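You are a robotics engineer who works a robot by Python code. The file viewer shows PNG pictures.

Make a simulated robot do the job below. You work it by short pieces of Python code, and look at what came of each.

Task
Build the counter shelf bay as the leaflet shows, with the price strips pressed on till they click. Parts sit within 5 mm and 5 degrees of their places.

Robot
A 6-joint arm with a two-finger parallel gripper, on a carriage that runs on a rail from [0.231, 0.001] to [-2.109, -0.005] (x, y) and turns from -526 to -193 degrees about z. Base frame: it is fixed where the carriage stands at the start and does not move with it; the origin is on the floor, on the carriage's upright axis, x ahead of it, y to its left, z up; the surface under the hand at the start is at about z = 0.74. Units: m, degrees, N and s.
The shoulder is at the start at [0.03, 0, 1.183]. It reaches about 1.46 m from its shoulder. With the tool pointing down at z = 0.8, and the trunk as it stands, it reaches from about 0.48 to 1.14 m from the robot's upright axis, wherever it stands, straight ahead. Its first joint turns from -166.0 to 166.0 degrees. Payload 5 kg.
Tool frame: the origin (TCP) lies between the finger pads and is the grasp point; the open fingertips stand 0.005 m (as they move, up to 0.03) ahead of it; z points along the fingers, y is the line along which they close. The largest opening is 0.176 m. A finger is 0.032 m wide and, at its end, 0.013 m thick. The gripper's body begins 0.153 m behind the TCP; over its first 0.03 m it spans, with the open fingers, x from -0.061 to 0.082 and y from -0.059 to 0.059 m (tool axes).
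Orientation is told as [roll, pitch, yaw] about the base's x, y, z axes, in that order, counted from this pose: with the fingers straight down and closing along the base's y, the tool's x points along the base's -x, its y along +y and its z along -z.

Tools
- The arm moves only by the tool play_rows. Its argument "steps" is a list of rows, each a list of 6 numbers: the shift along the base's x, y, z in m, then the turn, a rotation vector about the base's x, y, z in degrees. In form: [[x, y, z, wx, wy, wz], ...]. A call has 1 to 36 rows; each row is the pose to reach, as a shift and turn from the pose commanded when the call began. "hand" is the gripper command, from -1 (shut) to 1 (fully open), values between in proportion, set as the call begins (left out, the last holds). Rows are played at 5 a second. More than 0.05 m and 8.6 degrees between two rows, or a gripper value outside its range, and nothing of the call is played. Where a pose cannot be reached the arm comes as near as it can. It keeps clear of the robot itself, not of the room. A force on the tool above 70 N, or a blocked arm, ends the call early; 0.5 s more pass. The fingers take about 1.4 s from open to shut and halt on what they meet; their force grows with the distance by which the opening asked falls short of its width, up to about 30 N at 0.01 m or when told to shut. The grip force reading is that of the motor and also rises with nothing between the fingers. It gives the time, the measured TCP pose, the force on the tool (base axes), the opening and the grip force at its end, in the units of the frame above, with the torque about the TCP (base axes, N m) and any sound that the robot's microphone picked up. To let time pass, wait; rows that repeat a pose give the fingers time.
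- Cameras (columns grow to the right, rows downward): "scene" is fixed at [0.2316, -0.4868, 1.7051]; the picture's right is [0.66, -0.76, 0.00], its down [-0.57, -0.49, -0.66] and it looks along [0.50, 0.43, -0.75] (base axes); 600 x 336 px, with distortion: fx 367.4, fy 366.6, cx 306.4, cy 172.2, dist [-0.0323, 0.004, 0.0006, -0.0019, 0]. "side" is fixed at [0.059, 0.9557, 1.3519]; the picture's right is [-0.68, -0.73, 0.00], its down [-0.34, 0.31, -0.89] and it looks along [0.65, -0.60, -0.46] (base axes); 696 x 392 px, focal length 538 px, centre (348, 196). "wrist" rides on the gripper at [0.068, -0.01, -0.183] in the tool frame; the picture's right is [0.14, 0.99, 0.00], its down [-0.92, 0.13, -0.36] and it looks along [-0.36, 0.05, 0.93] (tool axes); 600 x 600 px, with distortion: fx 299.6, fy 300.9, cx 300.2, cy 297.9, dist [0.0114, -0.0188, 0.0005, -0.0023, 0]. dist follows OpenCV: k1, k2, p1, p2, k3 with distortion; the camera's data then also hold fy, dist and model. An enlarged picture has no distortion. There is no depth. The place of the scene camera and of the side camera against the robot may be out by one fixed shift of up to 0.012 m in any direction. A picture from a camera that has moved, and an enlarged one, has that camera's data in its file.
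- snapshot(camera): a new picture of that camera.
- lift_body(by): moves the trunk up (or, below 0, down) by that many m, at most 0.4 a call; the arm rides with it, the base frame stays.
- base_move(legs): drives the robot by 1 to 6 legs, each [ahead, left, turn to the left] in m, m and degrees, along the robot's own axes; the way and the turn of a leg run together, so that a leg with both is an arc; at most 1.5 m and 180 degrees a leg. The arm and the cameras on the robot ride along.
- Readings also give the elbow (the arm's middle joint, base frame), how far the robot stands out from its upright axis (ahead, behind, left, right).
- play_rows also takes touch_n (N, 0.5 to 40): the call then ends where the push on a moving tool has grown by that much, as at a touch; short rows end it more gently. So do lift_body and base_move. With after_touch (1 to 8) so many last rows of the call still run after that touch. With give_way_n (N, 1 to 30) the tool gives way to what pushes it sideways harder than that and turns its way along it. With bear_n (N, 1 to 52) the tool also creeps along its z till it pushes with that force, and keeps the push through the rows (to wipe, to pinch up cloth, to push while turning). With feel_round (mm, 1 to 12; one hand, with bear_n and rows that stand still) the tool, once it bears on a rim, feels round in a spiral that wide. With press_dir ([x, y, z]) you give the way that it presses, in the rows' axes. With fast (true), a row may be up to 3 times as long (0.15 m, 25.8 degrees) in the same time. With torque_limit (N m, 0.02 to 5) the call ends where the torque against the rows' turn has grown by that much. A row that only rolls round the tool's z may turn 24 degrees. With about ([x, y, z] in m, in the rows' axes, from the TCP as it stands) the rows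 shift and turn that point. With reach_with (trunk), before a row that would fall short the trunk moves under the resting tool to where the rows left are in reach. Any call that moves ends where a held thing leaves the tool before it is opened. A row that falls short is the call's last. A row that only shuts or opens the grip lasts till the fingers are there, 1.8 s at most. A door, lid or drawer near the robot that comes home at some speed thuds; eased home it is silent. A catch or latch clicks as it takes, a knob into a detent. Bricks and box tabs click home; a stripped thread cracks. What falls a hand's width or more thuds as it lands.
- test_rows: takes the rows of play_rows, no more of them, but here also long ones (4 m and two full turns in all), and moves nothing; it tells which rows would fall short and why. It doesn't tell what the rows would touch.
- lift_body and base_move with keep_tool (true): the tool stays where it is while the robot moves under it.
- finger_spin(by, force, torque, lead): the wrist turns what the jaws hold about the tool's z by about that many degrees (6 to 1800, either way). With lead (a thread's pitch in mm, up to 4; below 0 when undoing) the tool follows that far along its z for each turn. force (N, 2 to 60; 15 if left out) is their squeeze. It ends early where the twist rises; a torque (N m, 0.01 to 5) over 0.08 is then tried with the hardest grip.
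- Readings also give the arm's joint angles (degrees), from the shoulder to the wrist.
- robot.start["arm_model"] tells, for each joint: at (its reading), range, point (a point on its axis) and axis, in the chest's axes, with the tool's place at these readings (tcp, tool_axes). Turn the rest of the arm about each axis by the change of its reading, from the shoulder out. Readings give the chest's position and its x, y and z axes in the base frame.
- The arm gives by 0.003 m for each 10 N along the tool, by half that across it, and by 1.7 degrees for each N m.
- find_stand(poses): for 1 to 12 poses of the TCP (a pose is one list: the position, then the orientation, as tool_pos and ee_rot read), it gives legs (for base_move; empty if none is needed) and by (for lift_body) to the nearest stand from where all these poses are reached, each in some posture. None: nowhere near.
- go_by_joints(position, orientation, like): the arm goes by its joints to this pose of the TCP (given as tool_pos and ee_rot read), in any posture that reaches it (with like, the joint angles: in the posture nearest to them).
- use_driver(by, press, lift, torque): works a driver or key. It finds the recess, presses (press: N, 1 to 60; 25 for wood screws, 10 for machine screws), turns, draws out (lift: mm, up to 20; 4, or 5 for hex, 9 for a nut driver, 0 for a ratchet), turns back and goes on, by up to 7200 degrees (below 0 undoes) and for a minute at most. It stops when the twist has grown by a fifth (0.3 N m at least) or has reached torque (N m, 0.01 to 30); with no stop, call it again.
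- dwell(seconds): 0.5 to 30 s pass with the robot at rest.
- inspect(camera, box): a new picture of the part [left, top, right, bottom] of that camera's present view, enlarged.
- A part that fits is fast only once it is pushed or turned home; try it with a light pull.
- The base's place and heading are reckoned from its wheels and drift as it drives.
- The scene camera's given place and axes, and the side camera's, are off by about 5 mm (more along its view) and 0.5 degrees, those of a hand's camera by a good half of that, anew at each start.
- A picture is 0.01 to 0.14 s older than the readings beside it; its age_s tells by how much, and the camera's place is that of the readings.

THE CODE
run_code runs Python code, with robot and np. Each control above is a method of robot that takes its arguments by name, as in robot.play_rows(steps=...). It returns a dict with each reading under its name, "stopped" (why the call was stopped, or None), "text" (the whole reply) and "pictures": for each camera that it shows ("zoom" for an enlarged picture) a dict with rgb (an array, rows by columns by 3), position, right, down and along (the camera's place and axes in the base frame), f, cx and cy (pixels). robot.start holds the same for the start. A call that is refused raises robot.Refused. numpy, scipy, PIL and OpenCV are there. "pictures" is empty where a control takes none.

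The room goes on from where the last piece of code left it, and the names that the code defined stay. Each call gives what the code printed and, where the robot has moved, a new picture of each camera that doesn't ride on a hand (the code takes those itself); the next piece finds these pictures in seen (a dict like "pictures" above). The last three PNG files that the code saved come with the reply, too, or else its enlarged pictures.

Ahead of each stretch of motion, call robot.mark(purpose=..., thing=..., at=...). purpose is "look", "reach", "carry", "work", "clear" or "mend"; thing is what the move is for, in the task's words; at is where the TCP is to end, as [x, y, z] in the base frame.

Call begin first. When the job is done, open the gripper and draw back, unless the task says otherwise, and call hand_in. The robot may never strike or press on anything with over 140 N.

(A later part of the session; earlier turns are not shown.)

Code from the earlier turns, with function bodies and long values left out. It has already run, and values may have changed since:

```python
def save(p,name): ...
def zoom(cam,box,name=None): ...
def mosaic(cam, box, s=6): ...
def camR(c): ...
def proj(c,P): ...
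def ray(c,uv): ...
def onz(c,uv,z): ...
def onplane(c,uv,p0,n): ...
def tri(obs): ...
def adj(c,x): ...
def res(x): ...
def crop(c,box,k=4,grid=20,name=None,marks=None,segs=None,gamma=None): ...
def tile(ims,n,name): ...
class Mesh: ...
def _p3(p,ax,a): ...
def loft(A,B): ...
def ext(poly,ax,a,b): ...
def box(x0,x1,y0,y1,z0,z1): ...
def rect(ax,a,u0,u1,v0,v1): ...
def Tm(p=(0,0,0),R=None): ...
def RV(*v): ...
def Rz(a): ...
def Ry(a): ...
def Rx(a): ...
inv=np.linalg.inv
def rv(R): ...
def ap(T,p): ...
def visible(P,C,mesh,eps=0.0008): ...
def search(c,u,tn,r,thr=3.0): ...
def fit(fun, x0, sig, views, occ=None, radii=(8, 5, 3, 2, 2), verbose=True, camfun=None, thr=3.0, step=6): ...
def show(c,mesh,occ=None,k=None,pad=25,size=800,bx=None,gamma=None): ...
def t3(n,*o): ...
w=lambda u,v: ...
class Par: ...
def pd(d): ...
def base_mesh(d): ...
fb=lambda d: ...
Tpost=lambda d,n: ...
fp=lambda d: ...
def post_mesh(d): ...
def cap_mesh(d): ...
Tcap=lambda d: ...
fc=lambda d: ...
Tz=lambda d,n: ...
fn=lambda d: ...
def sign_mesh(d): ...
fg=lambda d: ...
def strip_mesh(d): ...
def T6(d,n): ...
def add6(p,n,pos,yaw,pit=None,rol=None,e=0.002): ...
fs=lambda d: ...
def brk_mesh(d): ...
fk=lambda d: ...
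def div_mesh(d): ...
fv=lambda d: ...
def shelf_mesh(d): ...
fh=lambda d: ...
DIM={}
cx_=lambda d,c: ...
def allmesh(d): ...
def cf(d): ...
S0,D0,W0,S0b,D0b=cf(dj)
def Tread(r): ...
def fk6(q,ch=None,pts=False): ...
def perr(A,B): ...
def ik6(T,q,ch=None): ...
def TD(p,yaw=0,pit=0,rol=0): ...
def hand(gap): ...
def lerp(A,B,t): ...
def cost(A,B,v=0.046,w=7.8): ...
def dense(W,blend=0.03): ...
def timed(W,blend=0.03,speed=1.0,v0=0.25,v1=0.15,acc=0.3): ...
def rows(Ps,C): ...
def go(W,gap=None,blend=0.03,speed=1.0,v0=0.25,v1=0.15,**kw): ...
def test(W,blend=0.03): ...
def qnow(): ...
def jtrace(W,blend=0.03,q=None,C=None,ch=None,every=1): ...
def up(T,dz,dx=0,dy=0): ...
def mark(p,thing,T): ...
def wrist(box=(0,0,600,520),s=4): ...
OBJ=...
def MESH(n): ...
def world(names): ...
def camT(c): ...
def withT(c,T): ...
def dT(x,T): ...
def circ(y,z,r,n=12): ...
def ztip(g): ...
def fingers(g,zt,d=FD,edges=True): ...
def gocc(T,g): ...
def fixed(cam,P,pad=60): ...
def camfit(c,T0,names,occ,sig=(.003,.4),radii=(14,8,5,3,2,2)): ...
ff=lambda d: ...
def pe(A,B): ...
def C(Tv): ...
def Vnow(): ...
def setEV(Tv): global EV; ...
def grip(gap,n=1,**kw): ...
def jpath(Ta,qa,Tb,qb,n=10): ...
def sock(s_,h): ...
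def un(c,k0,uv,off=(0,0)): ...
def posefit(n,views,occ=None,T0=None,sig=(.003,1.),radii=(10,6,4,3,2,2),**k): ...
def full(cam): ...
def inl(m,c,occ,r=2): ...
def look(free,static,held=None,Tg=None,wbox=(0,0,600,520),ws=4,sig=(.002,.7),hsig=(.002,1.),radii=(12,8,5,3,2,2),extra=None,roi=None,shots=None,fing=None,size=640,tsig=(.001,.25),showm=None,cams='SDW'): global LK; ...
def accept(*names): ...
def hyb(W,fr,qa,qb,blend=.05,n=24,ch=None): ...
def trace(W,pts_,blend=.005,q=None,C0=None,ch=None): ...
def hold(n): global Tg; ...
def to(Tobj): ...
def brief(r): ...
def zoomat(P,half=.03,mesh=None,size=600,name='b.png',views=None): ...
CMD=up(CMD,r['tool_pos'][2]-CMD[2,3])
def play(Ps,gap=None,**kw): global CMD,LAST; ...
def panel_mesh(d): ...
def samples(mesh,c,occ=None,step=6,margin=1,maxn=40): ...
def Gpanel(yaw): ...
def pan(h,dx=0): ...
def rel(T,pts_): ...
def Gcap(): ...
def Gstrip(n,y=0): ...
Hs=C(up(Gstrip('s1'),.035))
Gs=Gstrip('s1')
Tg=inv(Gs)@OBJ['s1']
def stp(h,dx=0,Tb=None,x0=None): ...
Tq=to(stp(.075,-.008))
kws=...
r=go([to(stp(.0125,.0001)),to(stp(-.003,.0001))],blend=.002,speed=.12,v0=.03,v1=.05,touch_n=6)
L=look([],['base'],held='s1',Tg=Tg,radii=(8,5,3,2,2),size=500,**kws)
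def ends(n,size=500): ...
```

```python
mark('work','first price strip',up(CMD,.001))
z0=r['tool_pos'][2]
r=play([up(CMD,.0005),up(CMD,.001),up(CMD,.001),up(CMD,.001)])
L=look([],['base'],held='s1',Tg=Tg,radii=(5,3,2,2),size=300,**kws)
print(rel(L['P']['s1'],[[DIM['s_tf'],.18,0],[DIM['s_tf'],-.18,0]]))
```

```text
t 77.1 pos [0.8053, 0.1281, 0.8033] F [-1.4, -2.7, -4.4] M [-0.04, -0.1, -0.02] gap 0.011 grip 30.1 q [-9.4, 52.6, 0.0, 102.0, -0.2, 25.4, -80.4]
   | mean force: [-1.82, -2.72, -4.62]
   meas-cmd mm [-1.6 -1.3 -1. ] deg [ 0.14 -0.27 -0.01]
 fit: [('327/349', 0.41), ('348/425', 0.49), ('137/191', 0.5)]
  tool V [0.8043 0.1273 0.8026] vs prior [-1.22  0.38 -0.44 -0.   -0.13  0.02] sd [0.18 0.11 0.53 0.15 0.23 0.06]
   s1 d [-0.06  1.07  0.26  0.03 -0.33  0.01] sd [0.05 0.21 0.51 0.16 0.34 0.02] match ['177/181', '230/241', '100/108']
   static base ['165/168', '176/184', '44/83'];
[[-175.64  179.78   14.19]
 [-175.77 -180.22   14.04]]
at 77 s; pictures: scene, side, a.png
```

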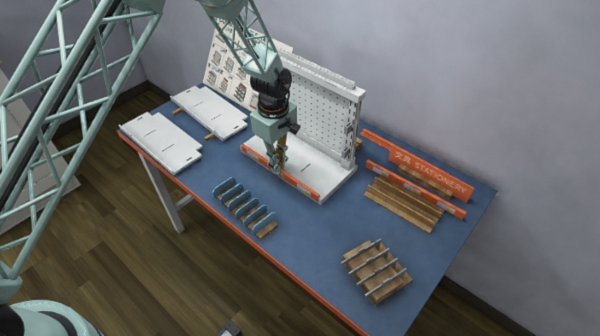

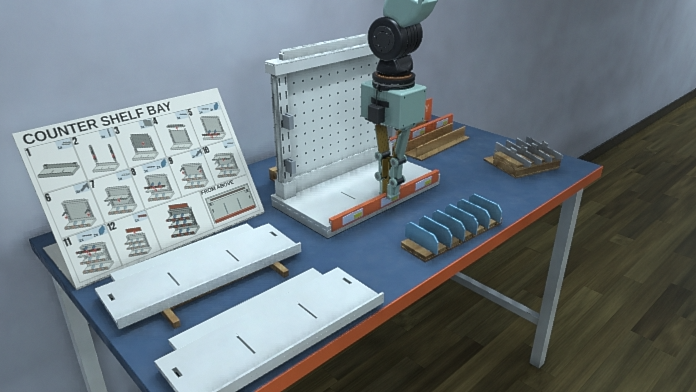

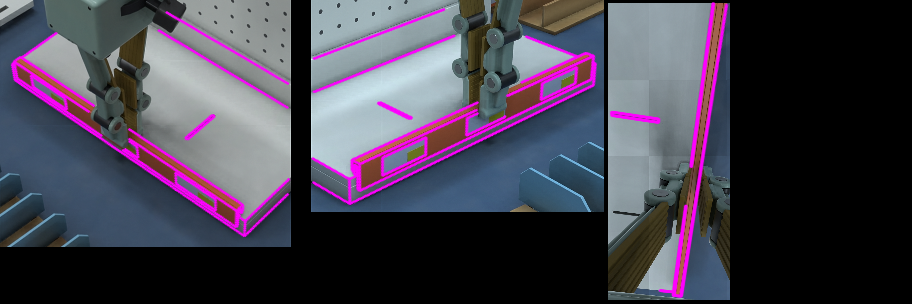

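```python
OBJ['s1']=LK['P']['s1']
EV0=np.array([-.0007,-.0008,-.0010,0.05,0.1,0.05]); EV=EV0.copy()
def Gdiv(n): return OBJ[n]@TD([0,0,.040-.022+ztip(.003)],0)
DV=[f'v{i}' for i in range(6)]
Hd=C(up(Gdiv('v5'),.04))
mark('clear','first price strip',up(CMD,.04))
grip(.022)
mark('reach','first divider',C(Gdiv('v5')))
Wp=hyb([CMD,up(CMD,.065),up(Hd,.035),Hd],[0,0.02,1,1],qnow(),[0,42,128,0,9,4],n=20,blend=.03)
trace(Wp,[])
go(Wp,blend=.005)
L=look(['v5'],['base','s1']+DV[:5],sig=(.0015,.8),wbox=(100,60,600,480))
```

```text
t 78.3 pos [0.8053, 0.128, 0.8033] F [0.1, 0.6, 0.1] M [-0.02, -0.01, 0.01] gap 0.0219 grip 0.0 q [-9.4, 52.6, 0.0, 102.0, -0.2, 25.3, -80.5]
   | mean force: [-0.28, -0.23, -0.08]
   meas-cmd mm [-1.6 -1.4 -1. ] deg [ 0.14 -0.37 -0.01]
[0.807 0.129 0.822] [] [ -9.  51. 102.  -0.  27. -80.] 
[0.805 0.128 0.851] [] [ -9.  49. 102.  -0.  29. -78.] 
[0.792 0.12  0.868] [] [ -9.  47. 104.  -0.  29. -72.] 
[0.777 0.11  0.871] [] [ -8.  46. 107.  -0.  28. -65.] 
[0.761 0.101 0.871] [] [ -8.  45. 109.  -0.  26. -58.] 
[0.746 0.092 0.872] [] [ -7.  44. 111.  -0.  25. -51.] 
[0.731 0.082 0.873] [] [ -7.  44. 113.  -0.  23. -44.] 
[0.717 0.073 0.874] [] [ -6.  43. 115.  -0.  22. -37.] 
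[0.702 0.064 0.874] [] [ -5.  42. 118.  -0.  20. -30.] 
[0.687 0.054 0.875] [] [ -5.  42. 120.  -0.  19. -24.] 
[0.672 0.045 0.876] [] [ -4.  41. 122.  -0.  17. -17.] 
[0.657 0.036 0.876] [] [ -3.  40. 124.  -0.  16. -10.] 
[0.644 0.028 0.877] [] [ -3.  40. 125.  -0.  15.  -4.] 
[0.633 0.021 0.875] [] [ -2.  40. 127.  -0.  13.   1.] 
[0.625 0.016 0.869] [] [ -1.  40. 128.  -0.  12.   5.] 
[0.622 0.014 0.853] [] [ -1.  41. 128.  -0.  10.   6.] 
[0.621 0.013 0.843] [] [ -1.  42. 128.  -0.   9.   6.] 
t 82.2 pos [0.6202, 0.0116, 0.844] F [0.4, -0.5, -0.3] M [0.0, -0.04, 0.02] gap 0.0219 grip 0.1 q [-1.2, 42.2, 0.0, 128.5, -0.1, 9.1, 5.9]
   meas-cmd mm [-1.  -1.8  1.1] deg [0.04 0.   0.23]
 fit: [('189/219', 0.19), ('263/304', 0.28), ('859/1036', 0.33)]
  tool V [0.6205 0.0111 0.8437] vs prior [-0.12  0.5   0.53 -0.05 -0.06  0.04] sd [0.08 0.05 0.12 0.03 0.03 0.02]
   v5 d [-0.05 -0.05 -0.1  -0.03  0.09  0.02] sd [0.18 0.18 0.16 0.26 0.33 0.1 ] match ['31/33', '66/76', '110/122']
   static base ['5/5', '-', '46/49'];   static s1 ['16/16', '-', '128/151'];   static v0 ['2/12', '-', '146/159'];   static v1 ['15/24', '-', '145/148'];   static v2 ['29/29', '36/37', '122/147'];   static v3 ['34/35', '61/65', '108/108'];   static v4 ['28/30', '70/78', '66/67'];
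at 82 s; pictures: scene, side, a.png
```

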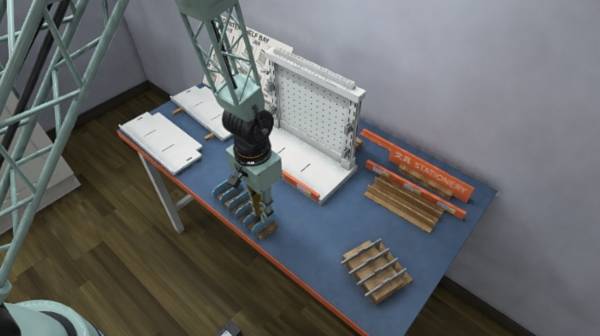

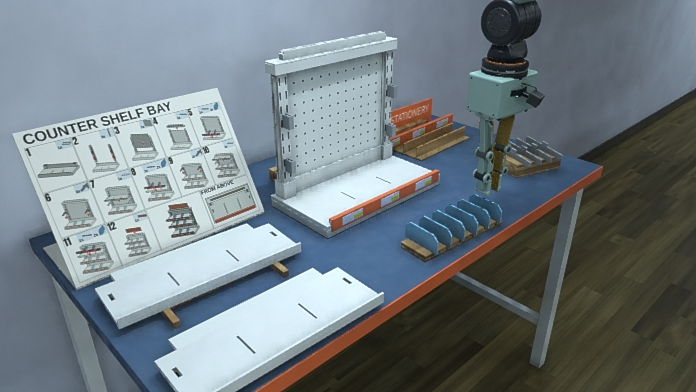

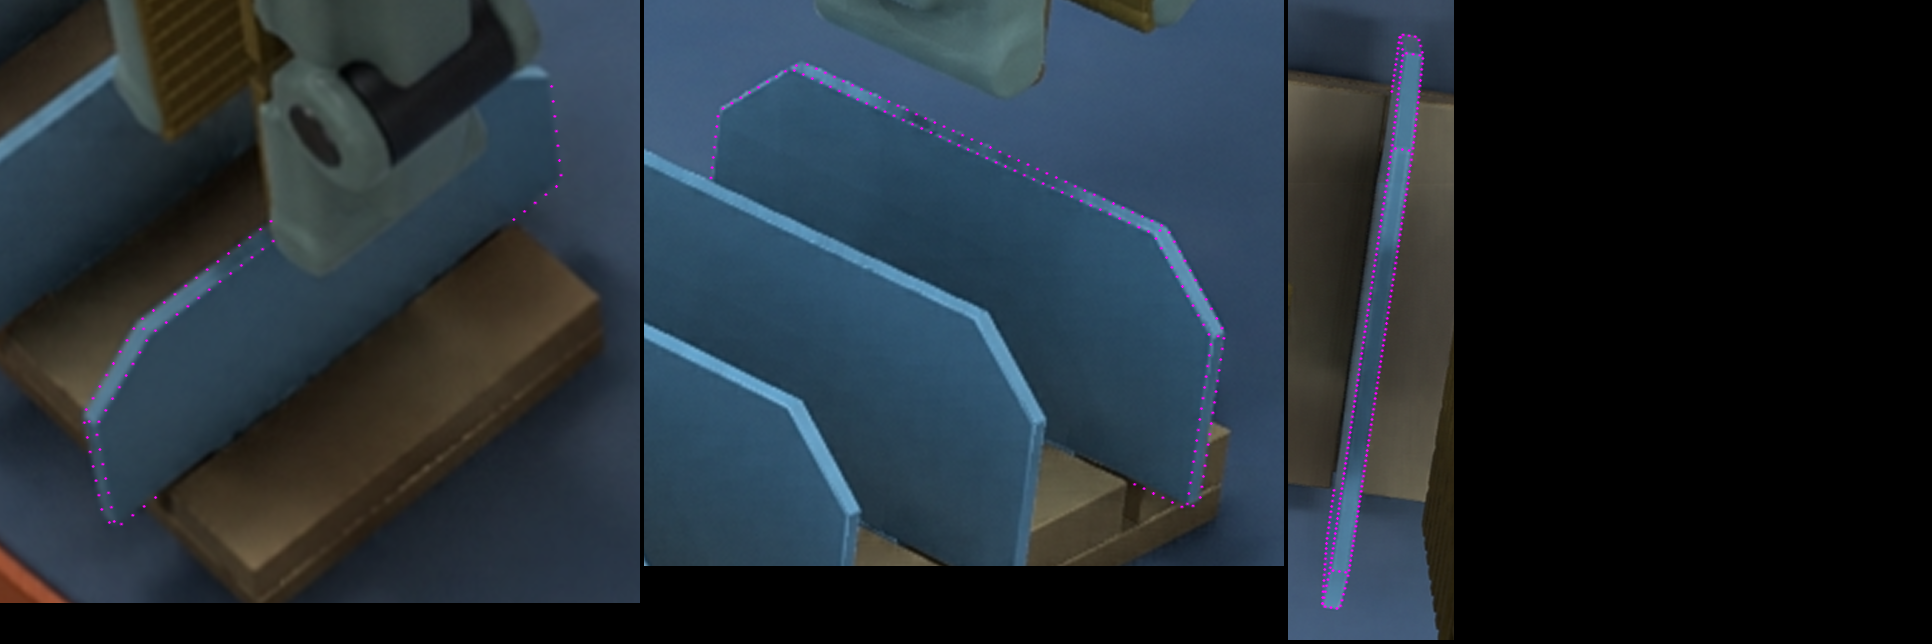

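```python
accept('v5'); Gd=Gdiv('v5')
go(C(Gd),speed=.35)
r=grip(0.0)
Tg=inv(Gd)@OBJ['v5']
assert 0.0005<r['finger_gap']<0.005
def slot(s_,h,Tb=None,xc=None):
    Tb=OBJ['base'] if Tb is None else Tb; xc=(DIM['b_sl0']+DIM['b_sl1'])/2 if xc is None else xc
    return Tb@Tm([xc,s_*.06,h])
mark('carry','first divider',to(slot(-1,0)))
EV=EV0.copy()
go([up(CMD,.085),to(slot(-1,.06)),to(slot(-1,.019))],blend=[.03,.03],speed=.9,v0=.15,v1=.06)
kwd=dict(hsig=(.0015,.7),wbox=(160,120,440,420),ws=5,showm=['base'],tsig=(.001,.2))
def roi_d(s_,Tb=None): return ap(slot(s_,0,Tb),[[-.09,-.07,0],[-.09,.07,0],[.07,0,0]])
L=look([],['base','s1'],held='v5',Tg=Tg,radii=(12,8,5,3,2,2),roi=roi_d(-1),**kwd)
print(pe(slot(-1,.019),L['P']['v5']))
zoomat(ap(L['P']['v5'],[0,0,0]),.055,mesh=MESH('v5').T(L['P']['v5'])+world(['base']),size=640)
```

```text
EV [-0.79 -2.31  0.77 -0.   -0.02  0.2 ]
t 83.2 pos [0.6205, 0.0135, 0.7996] F [-0.8, -0.4, -0.2] M [0.0, 0.02, -0.01] gap 0.0219 grip 0.0 q [-1.4, 46.5, 0.0, 128.1, -0.4, 5.5, 6.8]
   meas-cmd mm [-0.9 -1.4 -1.5] deg [-0.16  0.   -0.13]
t 84.0 pos [0.621, 0.0136, 0.8005] F [0.1, 0.1, 0.2] M [-0.01, 0.01, 0.04] gap 0.0028 grip 24.2 q [-1.4, 46.5, 0.0, 128.1, -0.5, 5.4, 6.8]
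   | mean force: [-0.17, -0.04, 0.22]
   meas-cmd mm [-0.4 -1.3 -0.6] deg [-0.07 -0.1  -0.13]
t 87.1 pos [0.8774, 0.068, 0.8375] F [0.5, -0.4, 0.9] M [0.01, -0.02, 0.02] gap 0.0028 grip 24.7 q [-4.6, 53.3, 0.0, 92.5, 0.0, 34.1, 4.5]
   meas-cmd mm [ 0.  -1.5  0.5] deg [0.05 0.1  0.1 ]
 fit: [('343/394', 0.34), ('317/383', 0.36), ('189/223', 0.28)]
  tool V [0.8769 0.067  0.8375] vs prior [-0.41  0.14  0.61  0.05 -0.01  0.06] sd [0.16 0.22 0.35 0.11 0.15 0.03]
   v5 d [-0.16 -0.    1.49 -0.02  0.25 -0.04] sd [0.21 0.09 0.45 0.12 0.37 0.08] match ['27/41', '47/71', '88/95']
   static base ['170/190', '115/118', '34/58'];   static s1 ['159/163', '189/194', '70/70'];
[ 0.11 -1.59  3.01  0.03  0.24  0.05]
at 87 s; pictures: scene, side, a.png, b.png
```

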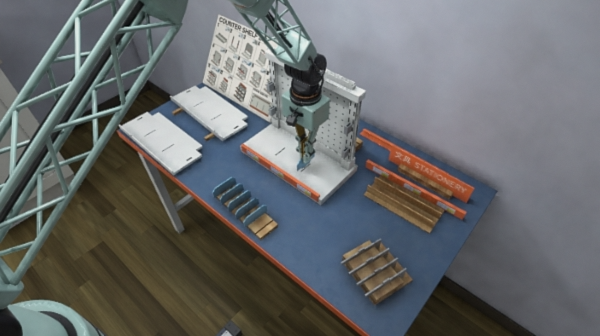

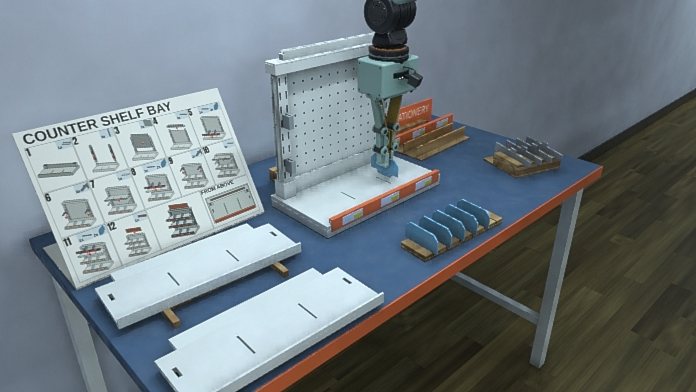

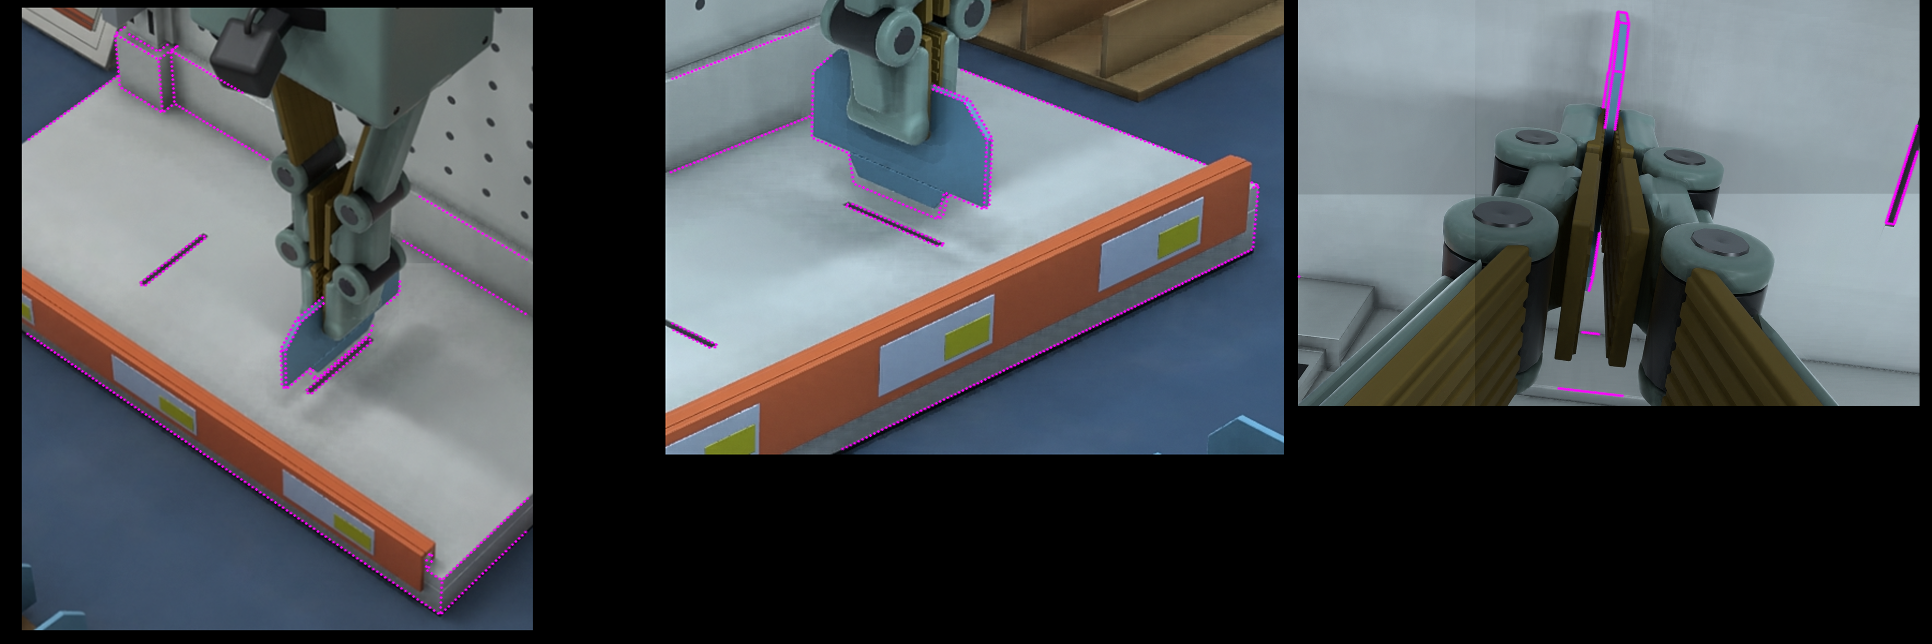

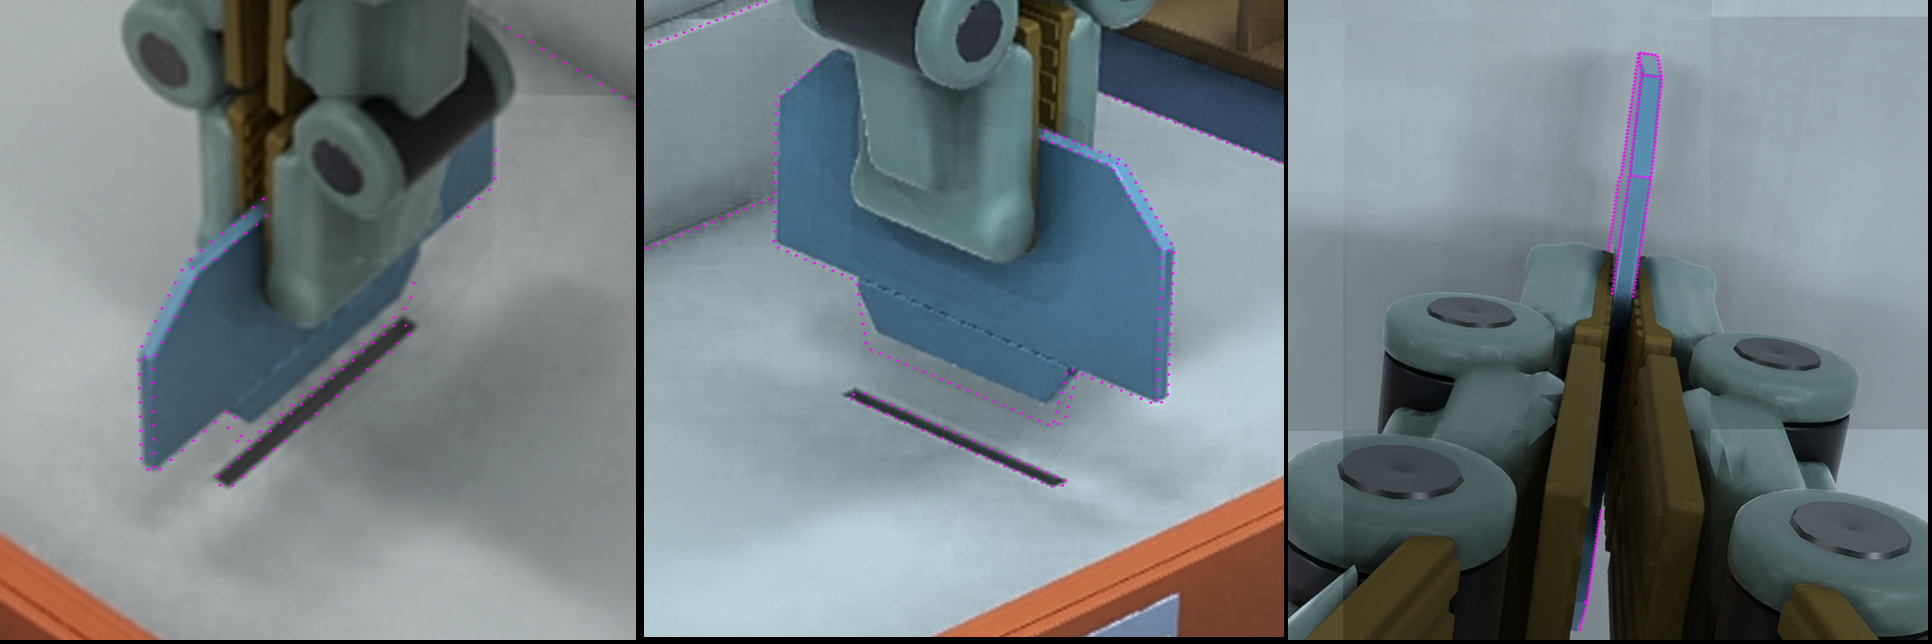

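```python
DIM.update(v_th=.008,v_b1=.020,v_b0=.0248)
L=look([],['base','s1'],held='v5',Tg=Tg,radii=(8,5,3,2,2),shots=L['shots'],**kwd)
print(pe(slot(-1,.019),L['P']['v5']))
hold('v5')
go([to(slot(-1,.0098))],speed=.12,v0=.05,v1=.03)
L=look([],['base','s1'],held='v5',Tg=Tg,radii=(6,4,3,2,2),roi=roi_d(-1),size=300,**kwd)
print(pe(slot(-1,.0098),L['P']['v5']))
zoomat(ap(L['P']['v5'],[0,0,-.008]),.035,size=640,views=L['views'][:2])
```

```text
fit: [('350/392', 0.31), ('327/379', 0.35), ('189/222', 0.25)]
  tool V [0.8769 0.0671 0.8375] vs prior [-0.42  0.19  0.59  0.03 -0.01  0.05] sd [0.16 0.2  0.34 0.11 0.15 0.03]
   v5 d [-0.23 -0.01  1.42 -0.04  0.36 -0.04] sd [0.18 0.08 0.41 0.12 0.33 0.08] match ['35/39', '56/67', '87/94']
   static base ['170/190', '115/118', '33/58'];   static s1 ['159/163', '189/194', '70/70'];
[ 0.02 -1.57  2.92 -0.01  0.34  0.05]
EV [-0.45 -2.38  0.5   0.08  0.09  0.13]
t 87.9 pos [0.8753, 0.0701, 0.8249] F [0.2, -0.6, -0.8] M [-0.04, 0.01, 0.02] gap 0.0028 grip 24.1 q [-4.8, 53.9, 0.0, 93.2, -0.2, 32.2, 4.9]
   meas-cmd mm [-1.8 -0.9  0. ] deg [ 0.04 -0.26  0.15]
 fit: [('329/374', 0.35), ('320/368', 0.34), ('163/195', 0.14)]
  tool V [0.8759 0.0692 0.8248] vs prior [-0.13  1.09 -0.33 -0.03  0.04  0.04] sd [0.13 0.15 0.33 0.13 0.17 0.04]
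   v5 d [-0.07 -0.02  0.19 -0.    0.09  0.01] sd [0.17 0.08 0.39 0.12 0.33 0.08] match ['29/37', '59/66', '85/94']
   static base ['155/175', '105/108', '37/58'];   static s1 ['159/163', '189/194', '43/43'];
[-0.63  0.53 -0.41 -0.06 -0.08  0.05]
at 88 s; pictures: scene, side, a.png, b.png
```

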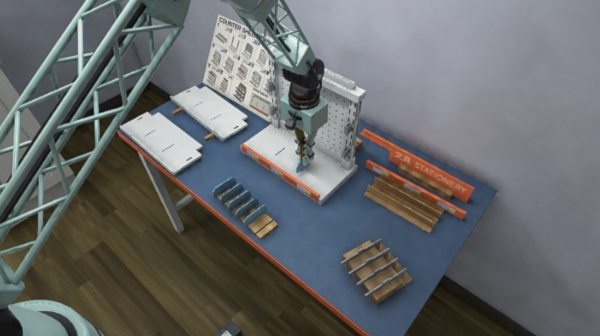

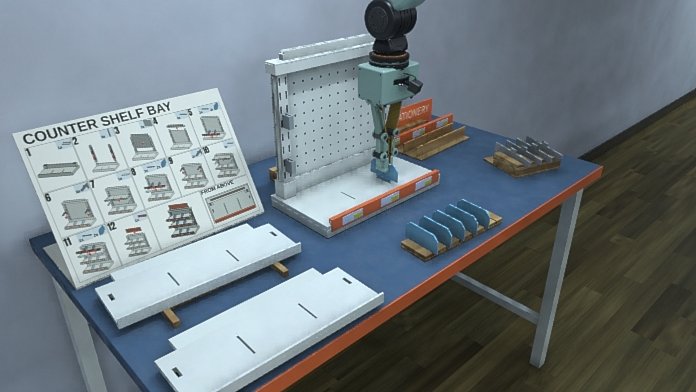

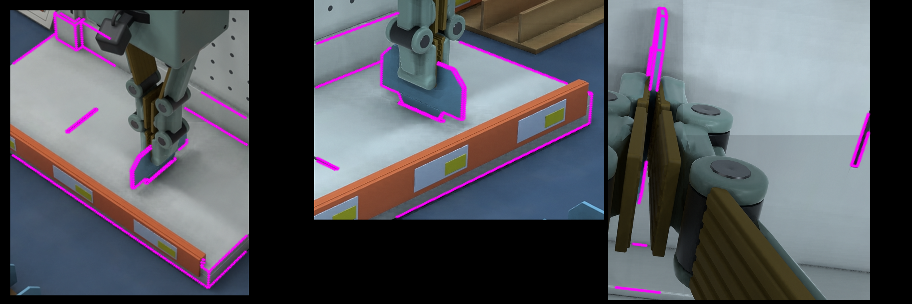

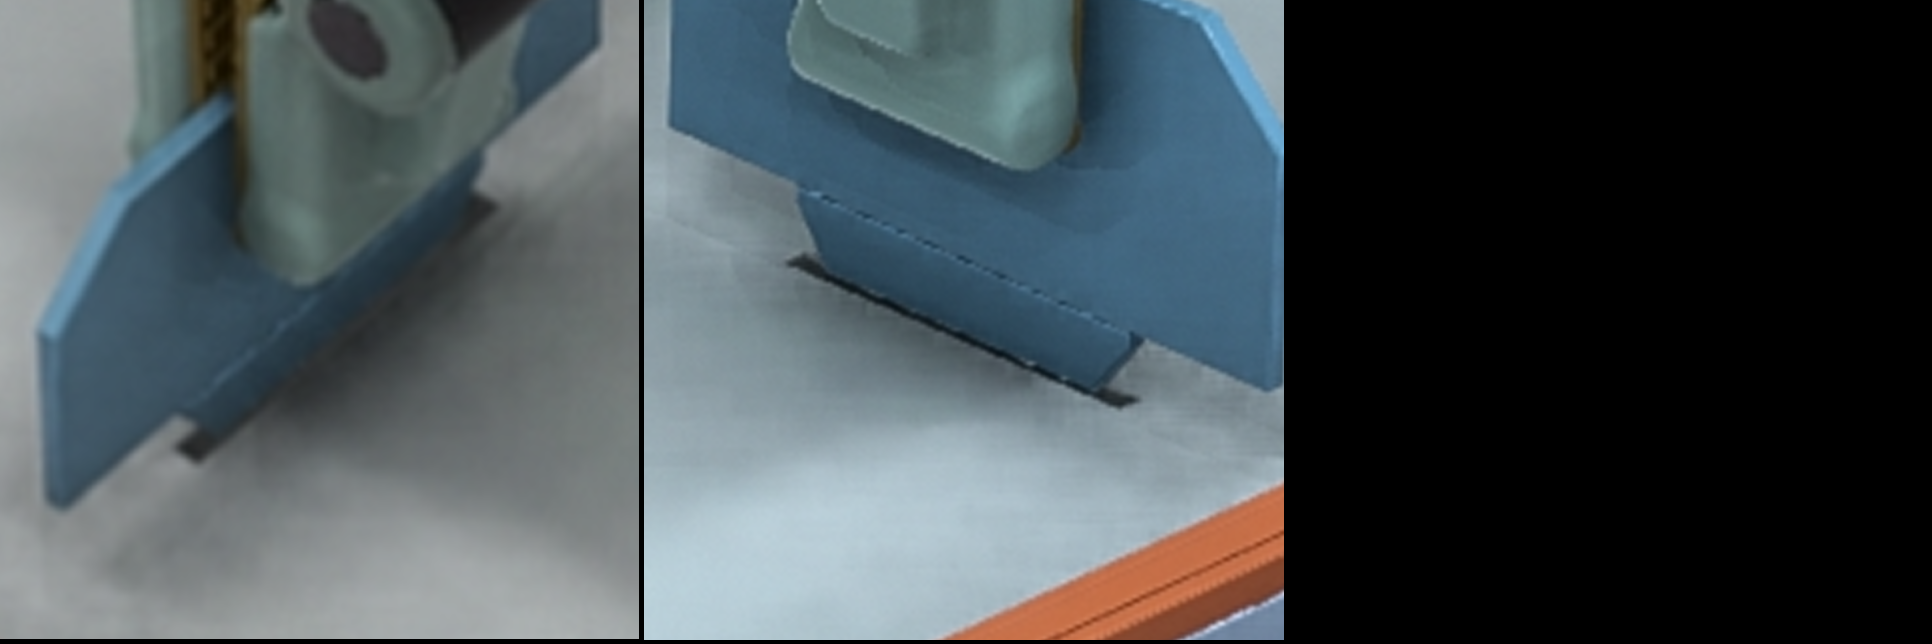

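```python
def holdg(n,Tnom,g=(.8,.3)):
    """take the measured pose, but trust only part of the error (the arm takes up the rest by itself)"""
    global Tg
    EVo=EV.copy(); Tgo=Tg.copy(); hold(n)
    e_=perr(Tnom,LK['P'][n]); x=np.r_[e_[:3]*g[0],np.degrees(e_[3:]/.3)*g[1]]; x[2]=e_[2]
    Tg=inv(LK['Tt'])@dT(x,Tnom)
holdg('v5',slot(-1,.0098))
r=go([to(slot(-1,.0088)),to(slot(-1,-.003))],blend=.0005,speed=.08,v0=.02,v1=.04,touch_n=5)
L=look([],['base','s1'],held='v5',Tg=Tg,radii=(6,4,3,2,2),roi=roi_d(-1),size=300,**kwd)
print(pe(slot(-1,0),L['P']['v5']))
```

```text
EV [-1.14 -1.79 -0.1   0.02 -0.08  0.18]
t 89.4 pos [0.8777, 0.0701, 0.8154] F [-0.4, -1.0, 0.1] M [0.0, 0.03, -0.02] gap 0.0028 grip 23.9 q [-4.8, 54.7, 0.0, 93.0, -0.2, 31.7, 4.8]
   | stopped in row 4: the force on the tool changed by as much as was asked; the commanded pose now lies on the row's line, as far along as the tool got
   meas-cmd mm [ 0.1 -0.5  0. ] deg [ 0.02 -0.28  0.17]
 fit: [('326/350', 0.36), ('305/351', 0.41), ('140/161', 0.17)]
  tool V [0.8768 0.0687 0.8162] vs prior [-0.62  0.54  0.88 -0.   -0.    0.04] sd [0.11 0.16 0.34 0.14 0.17 0.04]
   v5 d [ 0.06  0.23 -0.56  0.11 -0.15  0.03] sd [0.23 0.1  0.45 0.14 0.39 0.09] match ['25/28', '48/52', '79/85']
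   static base ['151/159', '101/105', '23/34'];   static s1 ['159/163', '189/194', '41/42'];
[ 0.52  0.17  0.32  0.11 -0.27  0.06]
at 89 s; pictures: scene, side, a.png
```

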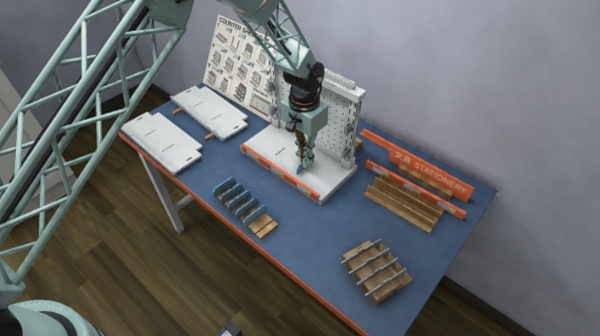

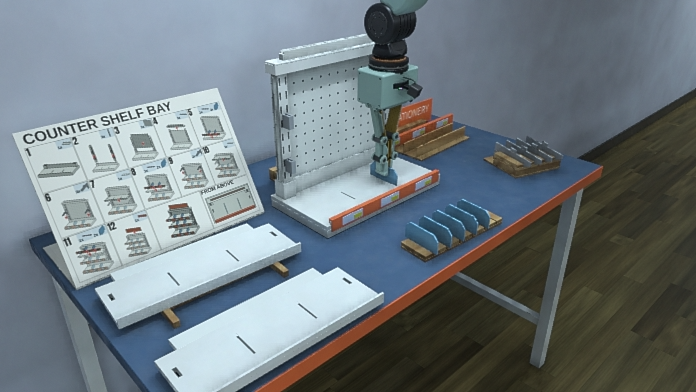

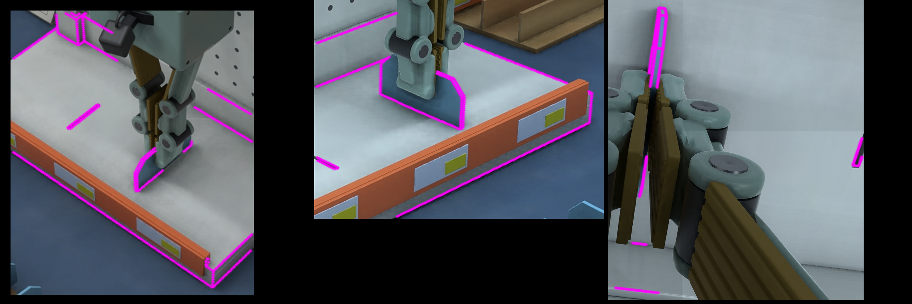

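```python
OBJ['v5']=LK['P']['v5']; INRACK=['v0','v1','v2','v3','v4']
def match(n):
    a=[inl(MESH(n).T(LK['P'][n]),c,LK['all']) for c in LK['views']]
    a=np.array([[int(v) for v in s.split('/')] for s in a if s!='-']); return a[:,0].sum()/a[:,1].sum()
def reach_div(n,name,via,static):
    global EV
    EV=np.array([-.0007,-.0015,0,0,0,.1])
    Hd=C(up(Gdiv(n),.04))
    mark('reach',name,C(Gdiv(n)))
    Wp=hyb([CMD]+via+[up(Hd,.035),Hd],[0]+[0]*len(via)+[1,1],qnow(),[0,42,128,0,9,4],n=20,blend=.03)
    go(Wp,blend=.005,gap=.022)
    look([n],static+[k for k in INRACK if k!=n],sig=(.0015,.8),wbox=(60,60,540,480),size=400); print('match',match(n))
mark('clear','first divider',up(CMD,.04))
grip(.02)
reach_div('v0','second divider',[up(CMD,.06)],['base','s1','h0'])
```

```text
t 90.1 pos [0.8777, 0.0701, 0.8154] F [-0.1, 0.4, 1.3] M [0.0, 0.02, 0.03] gap 0.0198 grip 0.2 q [-4.8, 54.7, 0.0, 92.9, -0.2, 31.8, 4.8]
   | mean force: [-0.12, 0.0, -0.13]
   meas-cmd mm [ 0.1 -0.5  0. ] deg [ 0.02 -0.18  0.17]
t 92.8 pos [0.6366, 0.2125, 0.8418] F [-0.9, -0.6, 0.3] M [0.01, 0.02, -0.04] gap 0.022 grip 0.0 q [-19.4, 43.9, 0.0, 121.7, -0.2, 14.4, 24.0]
   meas-cmd mm [-0.6 -1.  -0.3] deg [-0.09  0.01  0.3 ]
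 fit: [('281/304', 0.22), ('263/327', 0.28), ('807/990', 0.27)]
  tool V [0.6367 0.2118 0.8417] vs prior [-0.1   0.88 -0.23 -0.02 -0.03  0.06] sd [0.06 0.06 0.04 0.02 0.03 0.02]
   v0 d [ 0.15 -0.02  0.13  0.01 -0.05 -0.05] sd [0.17 0.13 0.19 0.19 0.36 0.1 ] match ['38/44', '62/68', '117/132']
   static base ['14/14', '27/31', '31/36'];   static s1 ['26/26', '47/50', '56/65'];   static h0 ['42/46', '-', '166/174'];   static v1 ['53/56', '52/56', '57/72'];   static v2 ['50/52', '40/41', '121/126'];   static v3 ['25/26', '20/26', '127/144'];   static v4 ['-', '1/7', '135/156'];
match 0.889344262295082
at 93 s; pictures: scene, side, a.png
```

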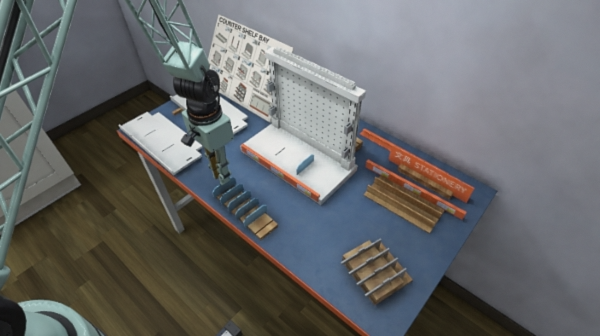

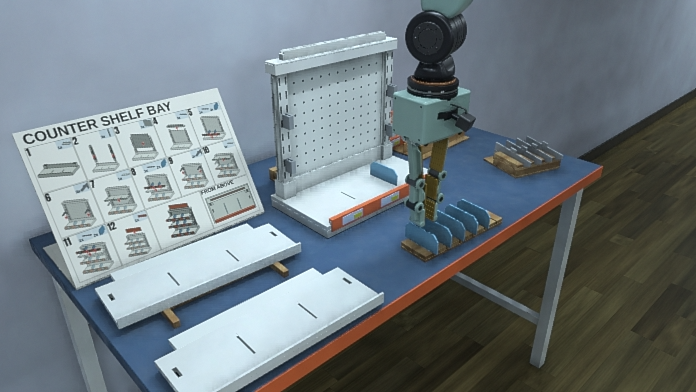

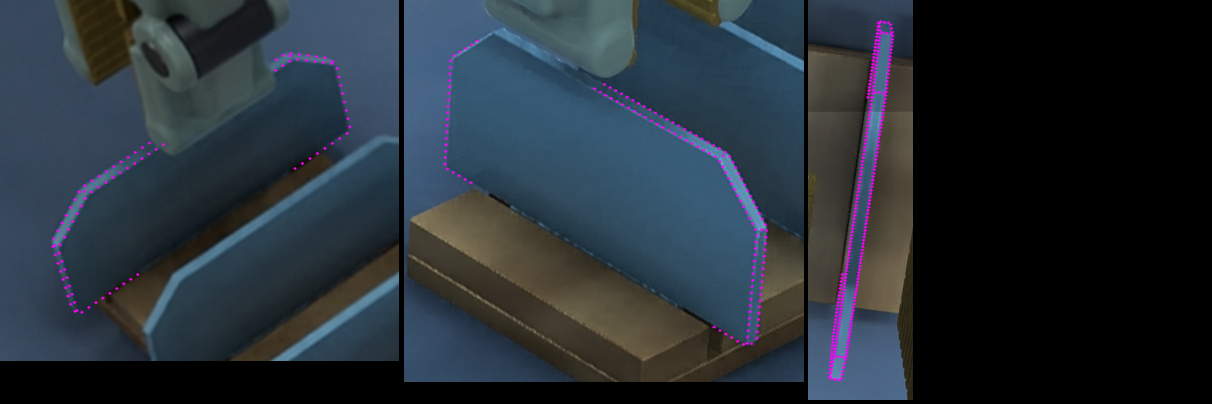

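```python
def take_div(n):
    global Tg,EV
    assert match(n)>.7
    accept(n); Gd=Gdiv(n)
    go(C(Gd),speed=.35)
    r=grip(0.0)
    Tg=inv(Gd)@OBJ[n]; INRACK.remove(n)
    assert 0.0005<r['finger_gap']<0.005
def set_div(n,name,s_,static,Tb=None,xc=None,via=None):
    global EV
    S=lambda h: slot(s_,h,Tb,xc)
    roi=ap(S(0),[[-.08,-.07,0],[-.08,.07,0],[.06,0,0]])
    mark('carry',name,to(S(0)))
    EV=np.array([-.0007,-.0015,0.0005,0.05,0.05,.1])
    go((via or [up(CMD,.085)])+[to(S(.06)),to(S(.016))],blend=.03,speed=.9,v0=.15,v1=.06)
    look([],static,held=n,Tg=Tg,radii=(12,8,5,3,2,2),roi=roi,size=300,**kwd); e_=pe(S(.016),LK['P'][n]); print('err',e_,match(n))
    assert match(n)>.65 and np.abs(e_[:3]).max()<5
    holdg(n,S(.016),(.8,.3))
    go([to(S(.0098))],speed=.1,v0=.04,v1=.03)
    look([],static,held=n,Tg=Tg,radii=(6,4,3,2,2),roi=roi,size=300,**kwd); e_=pe(S(.0098),LK['P'][n]); print('err',e_,match(n))
    assert np.abs(e_[:2]).max()<1.6
    holdg(n,S(.0098),(.8,.3))
    go([to(S(.0088)),to(S(-.003))],blend=.0005,speed=.08,v0=.02,v1=.04,touch_n=5)
    look([],static,held=n,Tg=Tg,radii=(8,6,4,3,2,2),roi=roi,size=400,**kwd); e_=pe(S(0),LK['P'][n]); print('final',e_,match(n))
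    OBJ[n]=LK['P'][n]
take_div('v0')
set_div('v0','second divider',1,['base','s1','v5'])
```

```text
EV [-0.5  -1.69 -0.39 -0.07 -0.02  0.28]
t 93.7 pos [0.6364, 0.2136, 0.8032] F [-0.1, 0.1, -0.2] M [-0.02, 0.0, 0.04] gap 0.022 grip 0.1 q [-19.3, 47.5, 0.0, 121.5, 0.0, 11.2, 24.3]
   meas-cmd mm [-0.7 -0.   0.6] deg [-0.06  0.13  0.03]
t 94.5 pos [0.6363, 0.2135, 0.803] F [0.5, -0.3, -0.5] M [-0.01, -0.01, -0.03] gap 0.003 grip 23.7 q [-19.3, 47.5, 0.0, 121.5, 0.0, 11.1, 24.3]
   | mean force: [0.06, -0.22, -0.51]
   meas-cmd mm [-0.8 -0.1  0.4] deg [-0.06  0.13  0.03]
t 97.3 pos [0.8774, 0.1874, 0.8331] F [0.1, -0.3, -0.2] M [-0.01, -0.01, -0.02] gap 0.003 grip 24.1 q [-12.5, 54.7, 0.0, 89.6, 0.2, 35.5, 12.6]
   meas-cmd mm [ 0.1 -2.8  0.6] deg [ 0.15 -0.15 -0.15]
 fit: [('304/333', 0.31), ('405/517', 0.53), ('171/201', 0.17)]
  tool V [0.8771 0.188  0.8332] vs prior [-0.23  1.49  0.18 -0.02 -0.05 -0.08] sd [0.15 0.19 0.38 0.13 0.16 0.03]
   v0 d [ 0.11  0.05 -1.43  0.06  0.31 -0.04] sd [0.18 0.08 0.46 0.11 0.35 0.08] match ['30/42', '60/69', '97/114']
   static base ['97/103', '178/186', '15/19'];   static s1 ['157/157', '180/186', '67/68'];   static v5 ['29/31', '42/76', '-'];
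err [ 0.75 -0.56 -1.17  0.09  0.14 -0.26] 0.8311111111111111
EV [-0.2  -2.14  0.76  0.09 -0.12 -0.12]
t 98.1 pos [0.8756, 0.1913, 0.8281] F [0.6, -0.1, 0.6] M [-0.02, 0.01, 0.02] gap 0.003 grip 23.5 q [-12.6, 55.0, 0.0, 89.7, 0.2, 35.2, 12.7]
   meas-cmd mm [-1.   0.7  0.7] deg [ 0.08 -0.11 -0.22]
 fit: [('301/325', 0.3), ('391/508', 0.51), ('152/183', 0.18)]
  tool V [0.876  0.1895 0.8276] vs prior [-0.19  0.7  -0.53 -0.03  0.06 -0.02] sd [0.14 0.16 0.35 0.13 0.17 0.04]
   v0 d [ 0.01 -0.16  0.53  0.05  0.23 -0.18] sd [0.17 0.08 0.41 0.12 0.32 0.08] match ['38/42', '62/68', '88/115']
   static base ['89/95', '170/178', '24/24'];   static s1 ['157/157', '181/186', '42/44'];   static v5 ['29/31', '44/76', '-'];
err [-0.51  0.82 -0.06  0.01  0.3  -0.26] 0.8355555555555556
EV [-0.66 -1.13  0.17  0.05 -0.05 -0.21]
t 99.6 pos [0.877, 0.1901, 0.8182] F [0.5, 0.0, 1.7] M [0.02, 0.02, -0.02] gap 0.003 grip 24.4 q [-12.7, 55.6, 0.0, 89.7, -0.5, 34.4, 12.8]
   | stopped in row 4: the force on the tool changed by as much as was asked; the commanded pose now lies on the row's line, as far along as the tool got
   meas-cmd mm [0.  0.1 0. ] deg [-0.02 -0.12  0.2 ]
 fit: [('285/301', 0.27), ('385/488', 0.52), ('151/181', 0.13)]
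  tool V [0.8767 0.1884 0.8182] vs prior [-0.3   0.2  -0.09 -0.14 -0.01  0.19] sd [0.11 0.22 0.32 0.13 0.16 0.03]
   v0 d [ 0.27  0.26 -0.01  0.16 -0.22 -0.2 ] sd [0.19 0.1  0.44 0.14 0.35 0.09] match ['27/28', '52/53', '82/105']
   static base ['82/85', '168/172', '11/11'];   static s1 ['157/157', '181/186', '63/65'];   static v5 ['29/31', '44/76', '-'];
final [ 0.66 -0.31  0.29 -0.02 -0.27  0.23] 0.8655913978494624
at 100 s; pictures: scene, side, a.png
```

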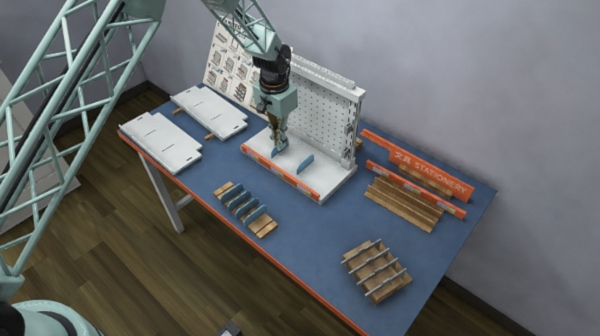

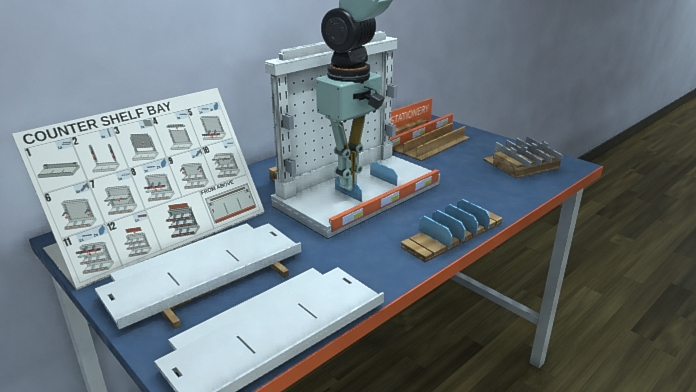

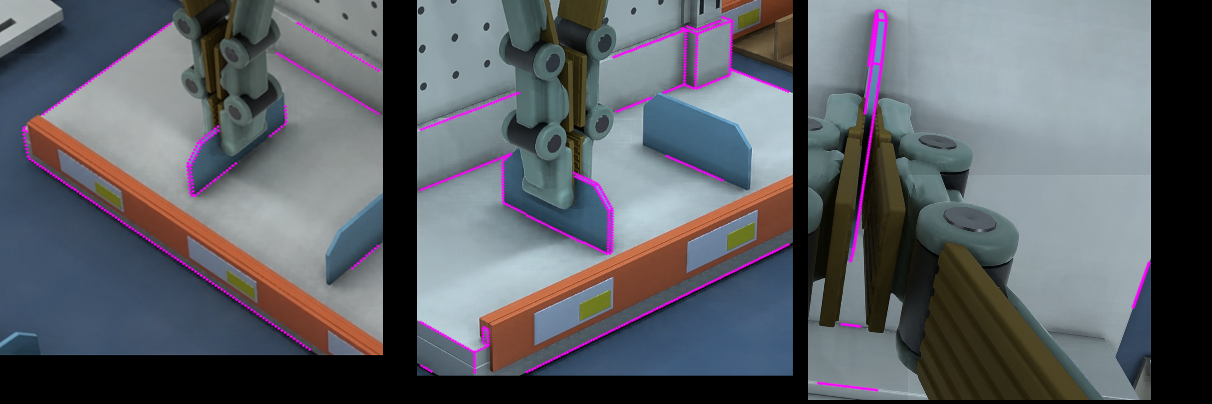

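```python
_post1=post_mesh
def post_mesh(d):
    m=_post1(d)
    if 'p_o0' in d:
        for z in(d['p_k1'],d['p_k2']): m=m+rect(2,z,-d['p_o1'],-d['p_o0'],-d['p_ow'],d['p_ow'])
    return m
Pp=world(['A','B']).V
Sp,Dp=fixed('scene',Pp),fixed('side',Pp)
occ=gocc(Vnow(),.003)+world(['base','panel','cap']).noE()
po=Par().add(p_o0=(.012,.0005),p_o1=(.033,.001),p_ow=(.0025,.0007),p_kd=(.036,.0005),p_kw=(.006,.0005),p_k1=(.098,.0005),p_k2=(.203,.0005),p_kh=(.03,.0005))
do=po.fit(lambda d:post_mesh({**DIM,**d}).T(OBJ['A'])+post_mesh({**DIM,**d}).T(OBJ['B']),[Sp,Dp],occ=occ,radii=(3,2,2),step=3);pd(do);DIM.update(do)
ims=[]
for c,n in((Sp,'B'),(Dp,'A'),(Dp,'B')):
    P=ap(OBJ[n],[-.024,0,.09]); u=proj(c,P)[0]; ims.append(crop(c,[u[0]-45,u[1]-45,u[0]+45,u[1]+45],6.5,0))
tile(ims,3,'a.png')
print('rack top',[onplane(D0,u,ap(OBJ['k0'],[0,.002,0]),OBJ['k0'][:3,1]) for u in[(1698,686),(1560,611)]])
print([ap(inv(OBJ['k0']),onplane(D0,u,ap(OBJ['k0'],[0,.002,0]),OBJ['k0'][:3,1])) for u in[(1698,686),(1560,611)]])
```

```text
fit: [('683/752', 0.23), ('1695/1896', 0.21)]
{'p_o0': 0.0121, 'p_o1': 0.0323, 'p_ow': 0.002, 'p_kd': 0.0358, 'p_kw': 0.006, 'p_k1': 0.098, 'p_k2': 0.203, 'p_kh': 0.03}
rack top [array([ 0.6837, -0.254 ,  0.777 ]), array([ 0.7707, -0.2821,  0.7774])]
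[array([-0.1145,  0.002 , -0.0155]), array([-0.0231,  0.002 , -0.0196])]
at 100 s; pictures: a.png
```

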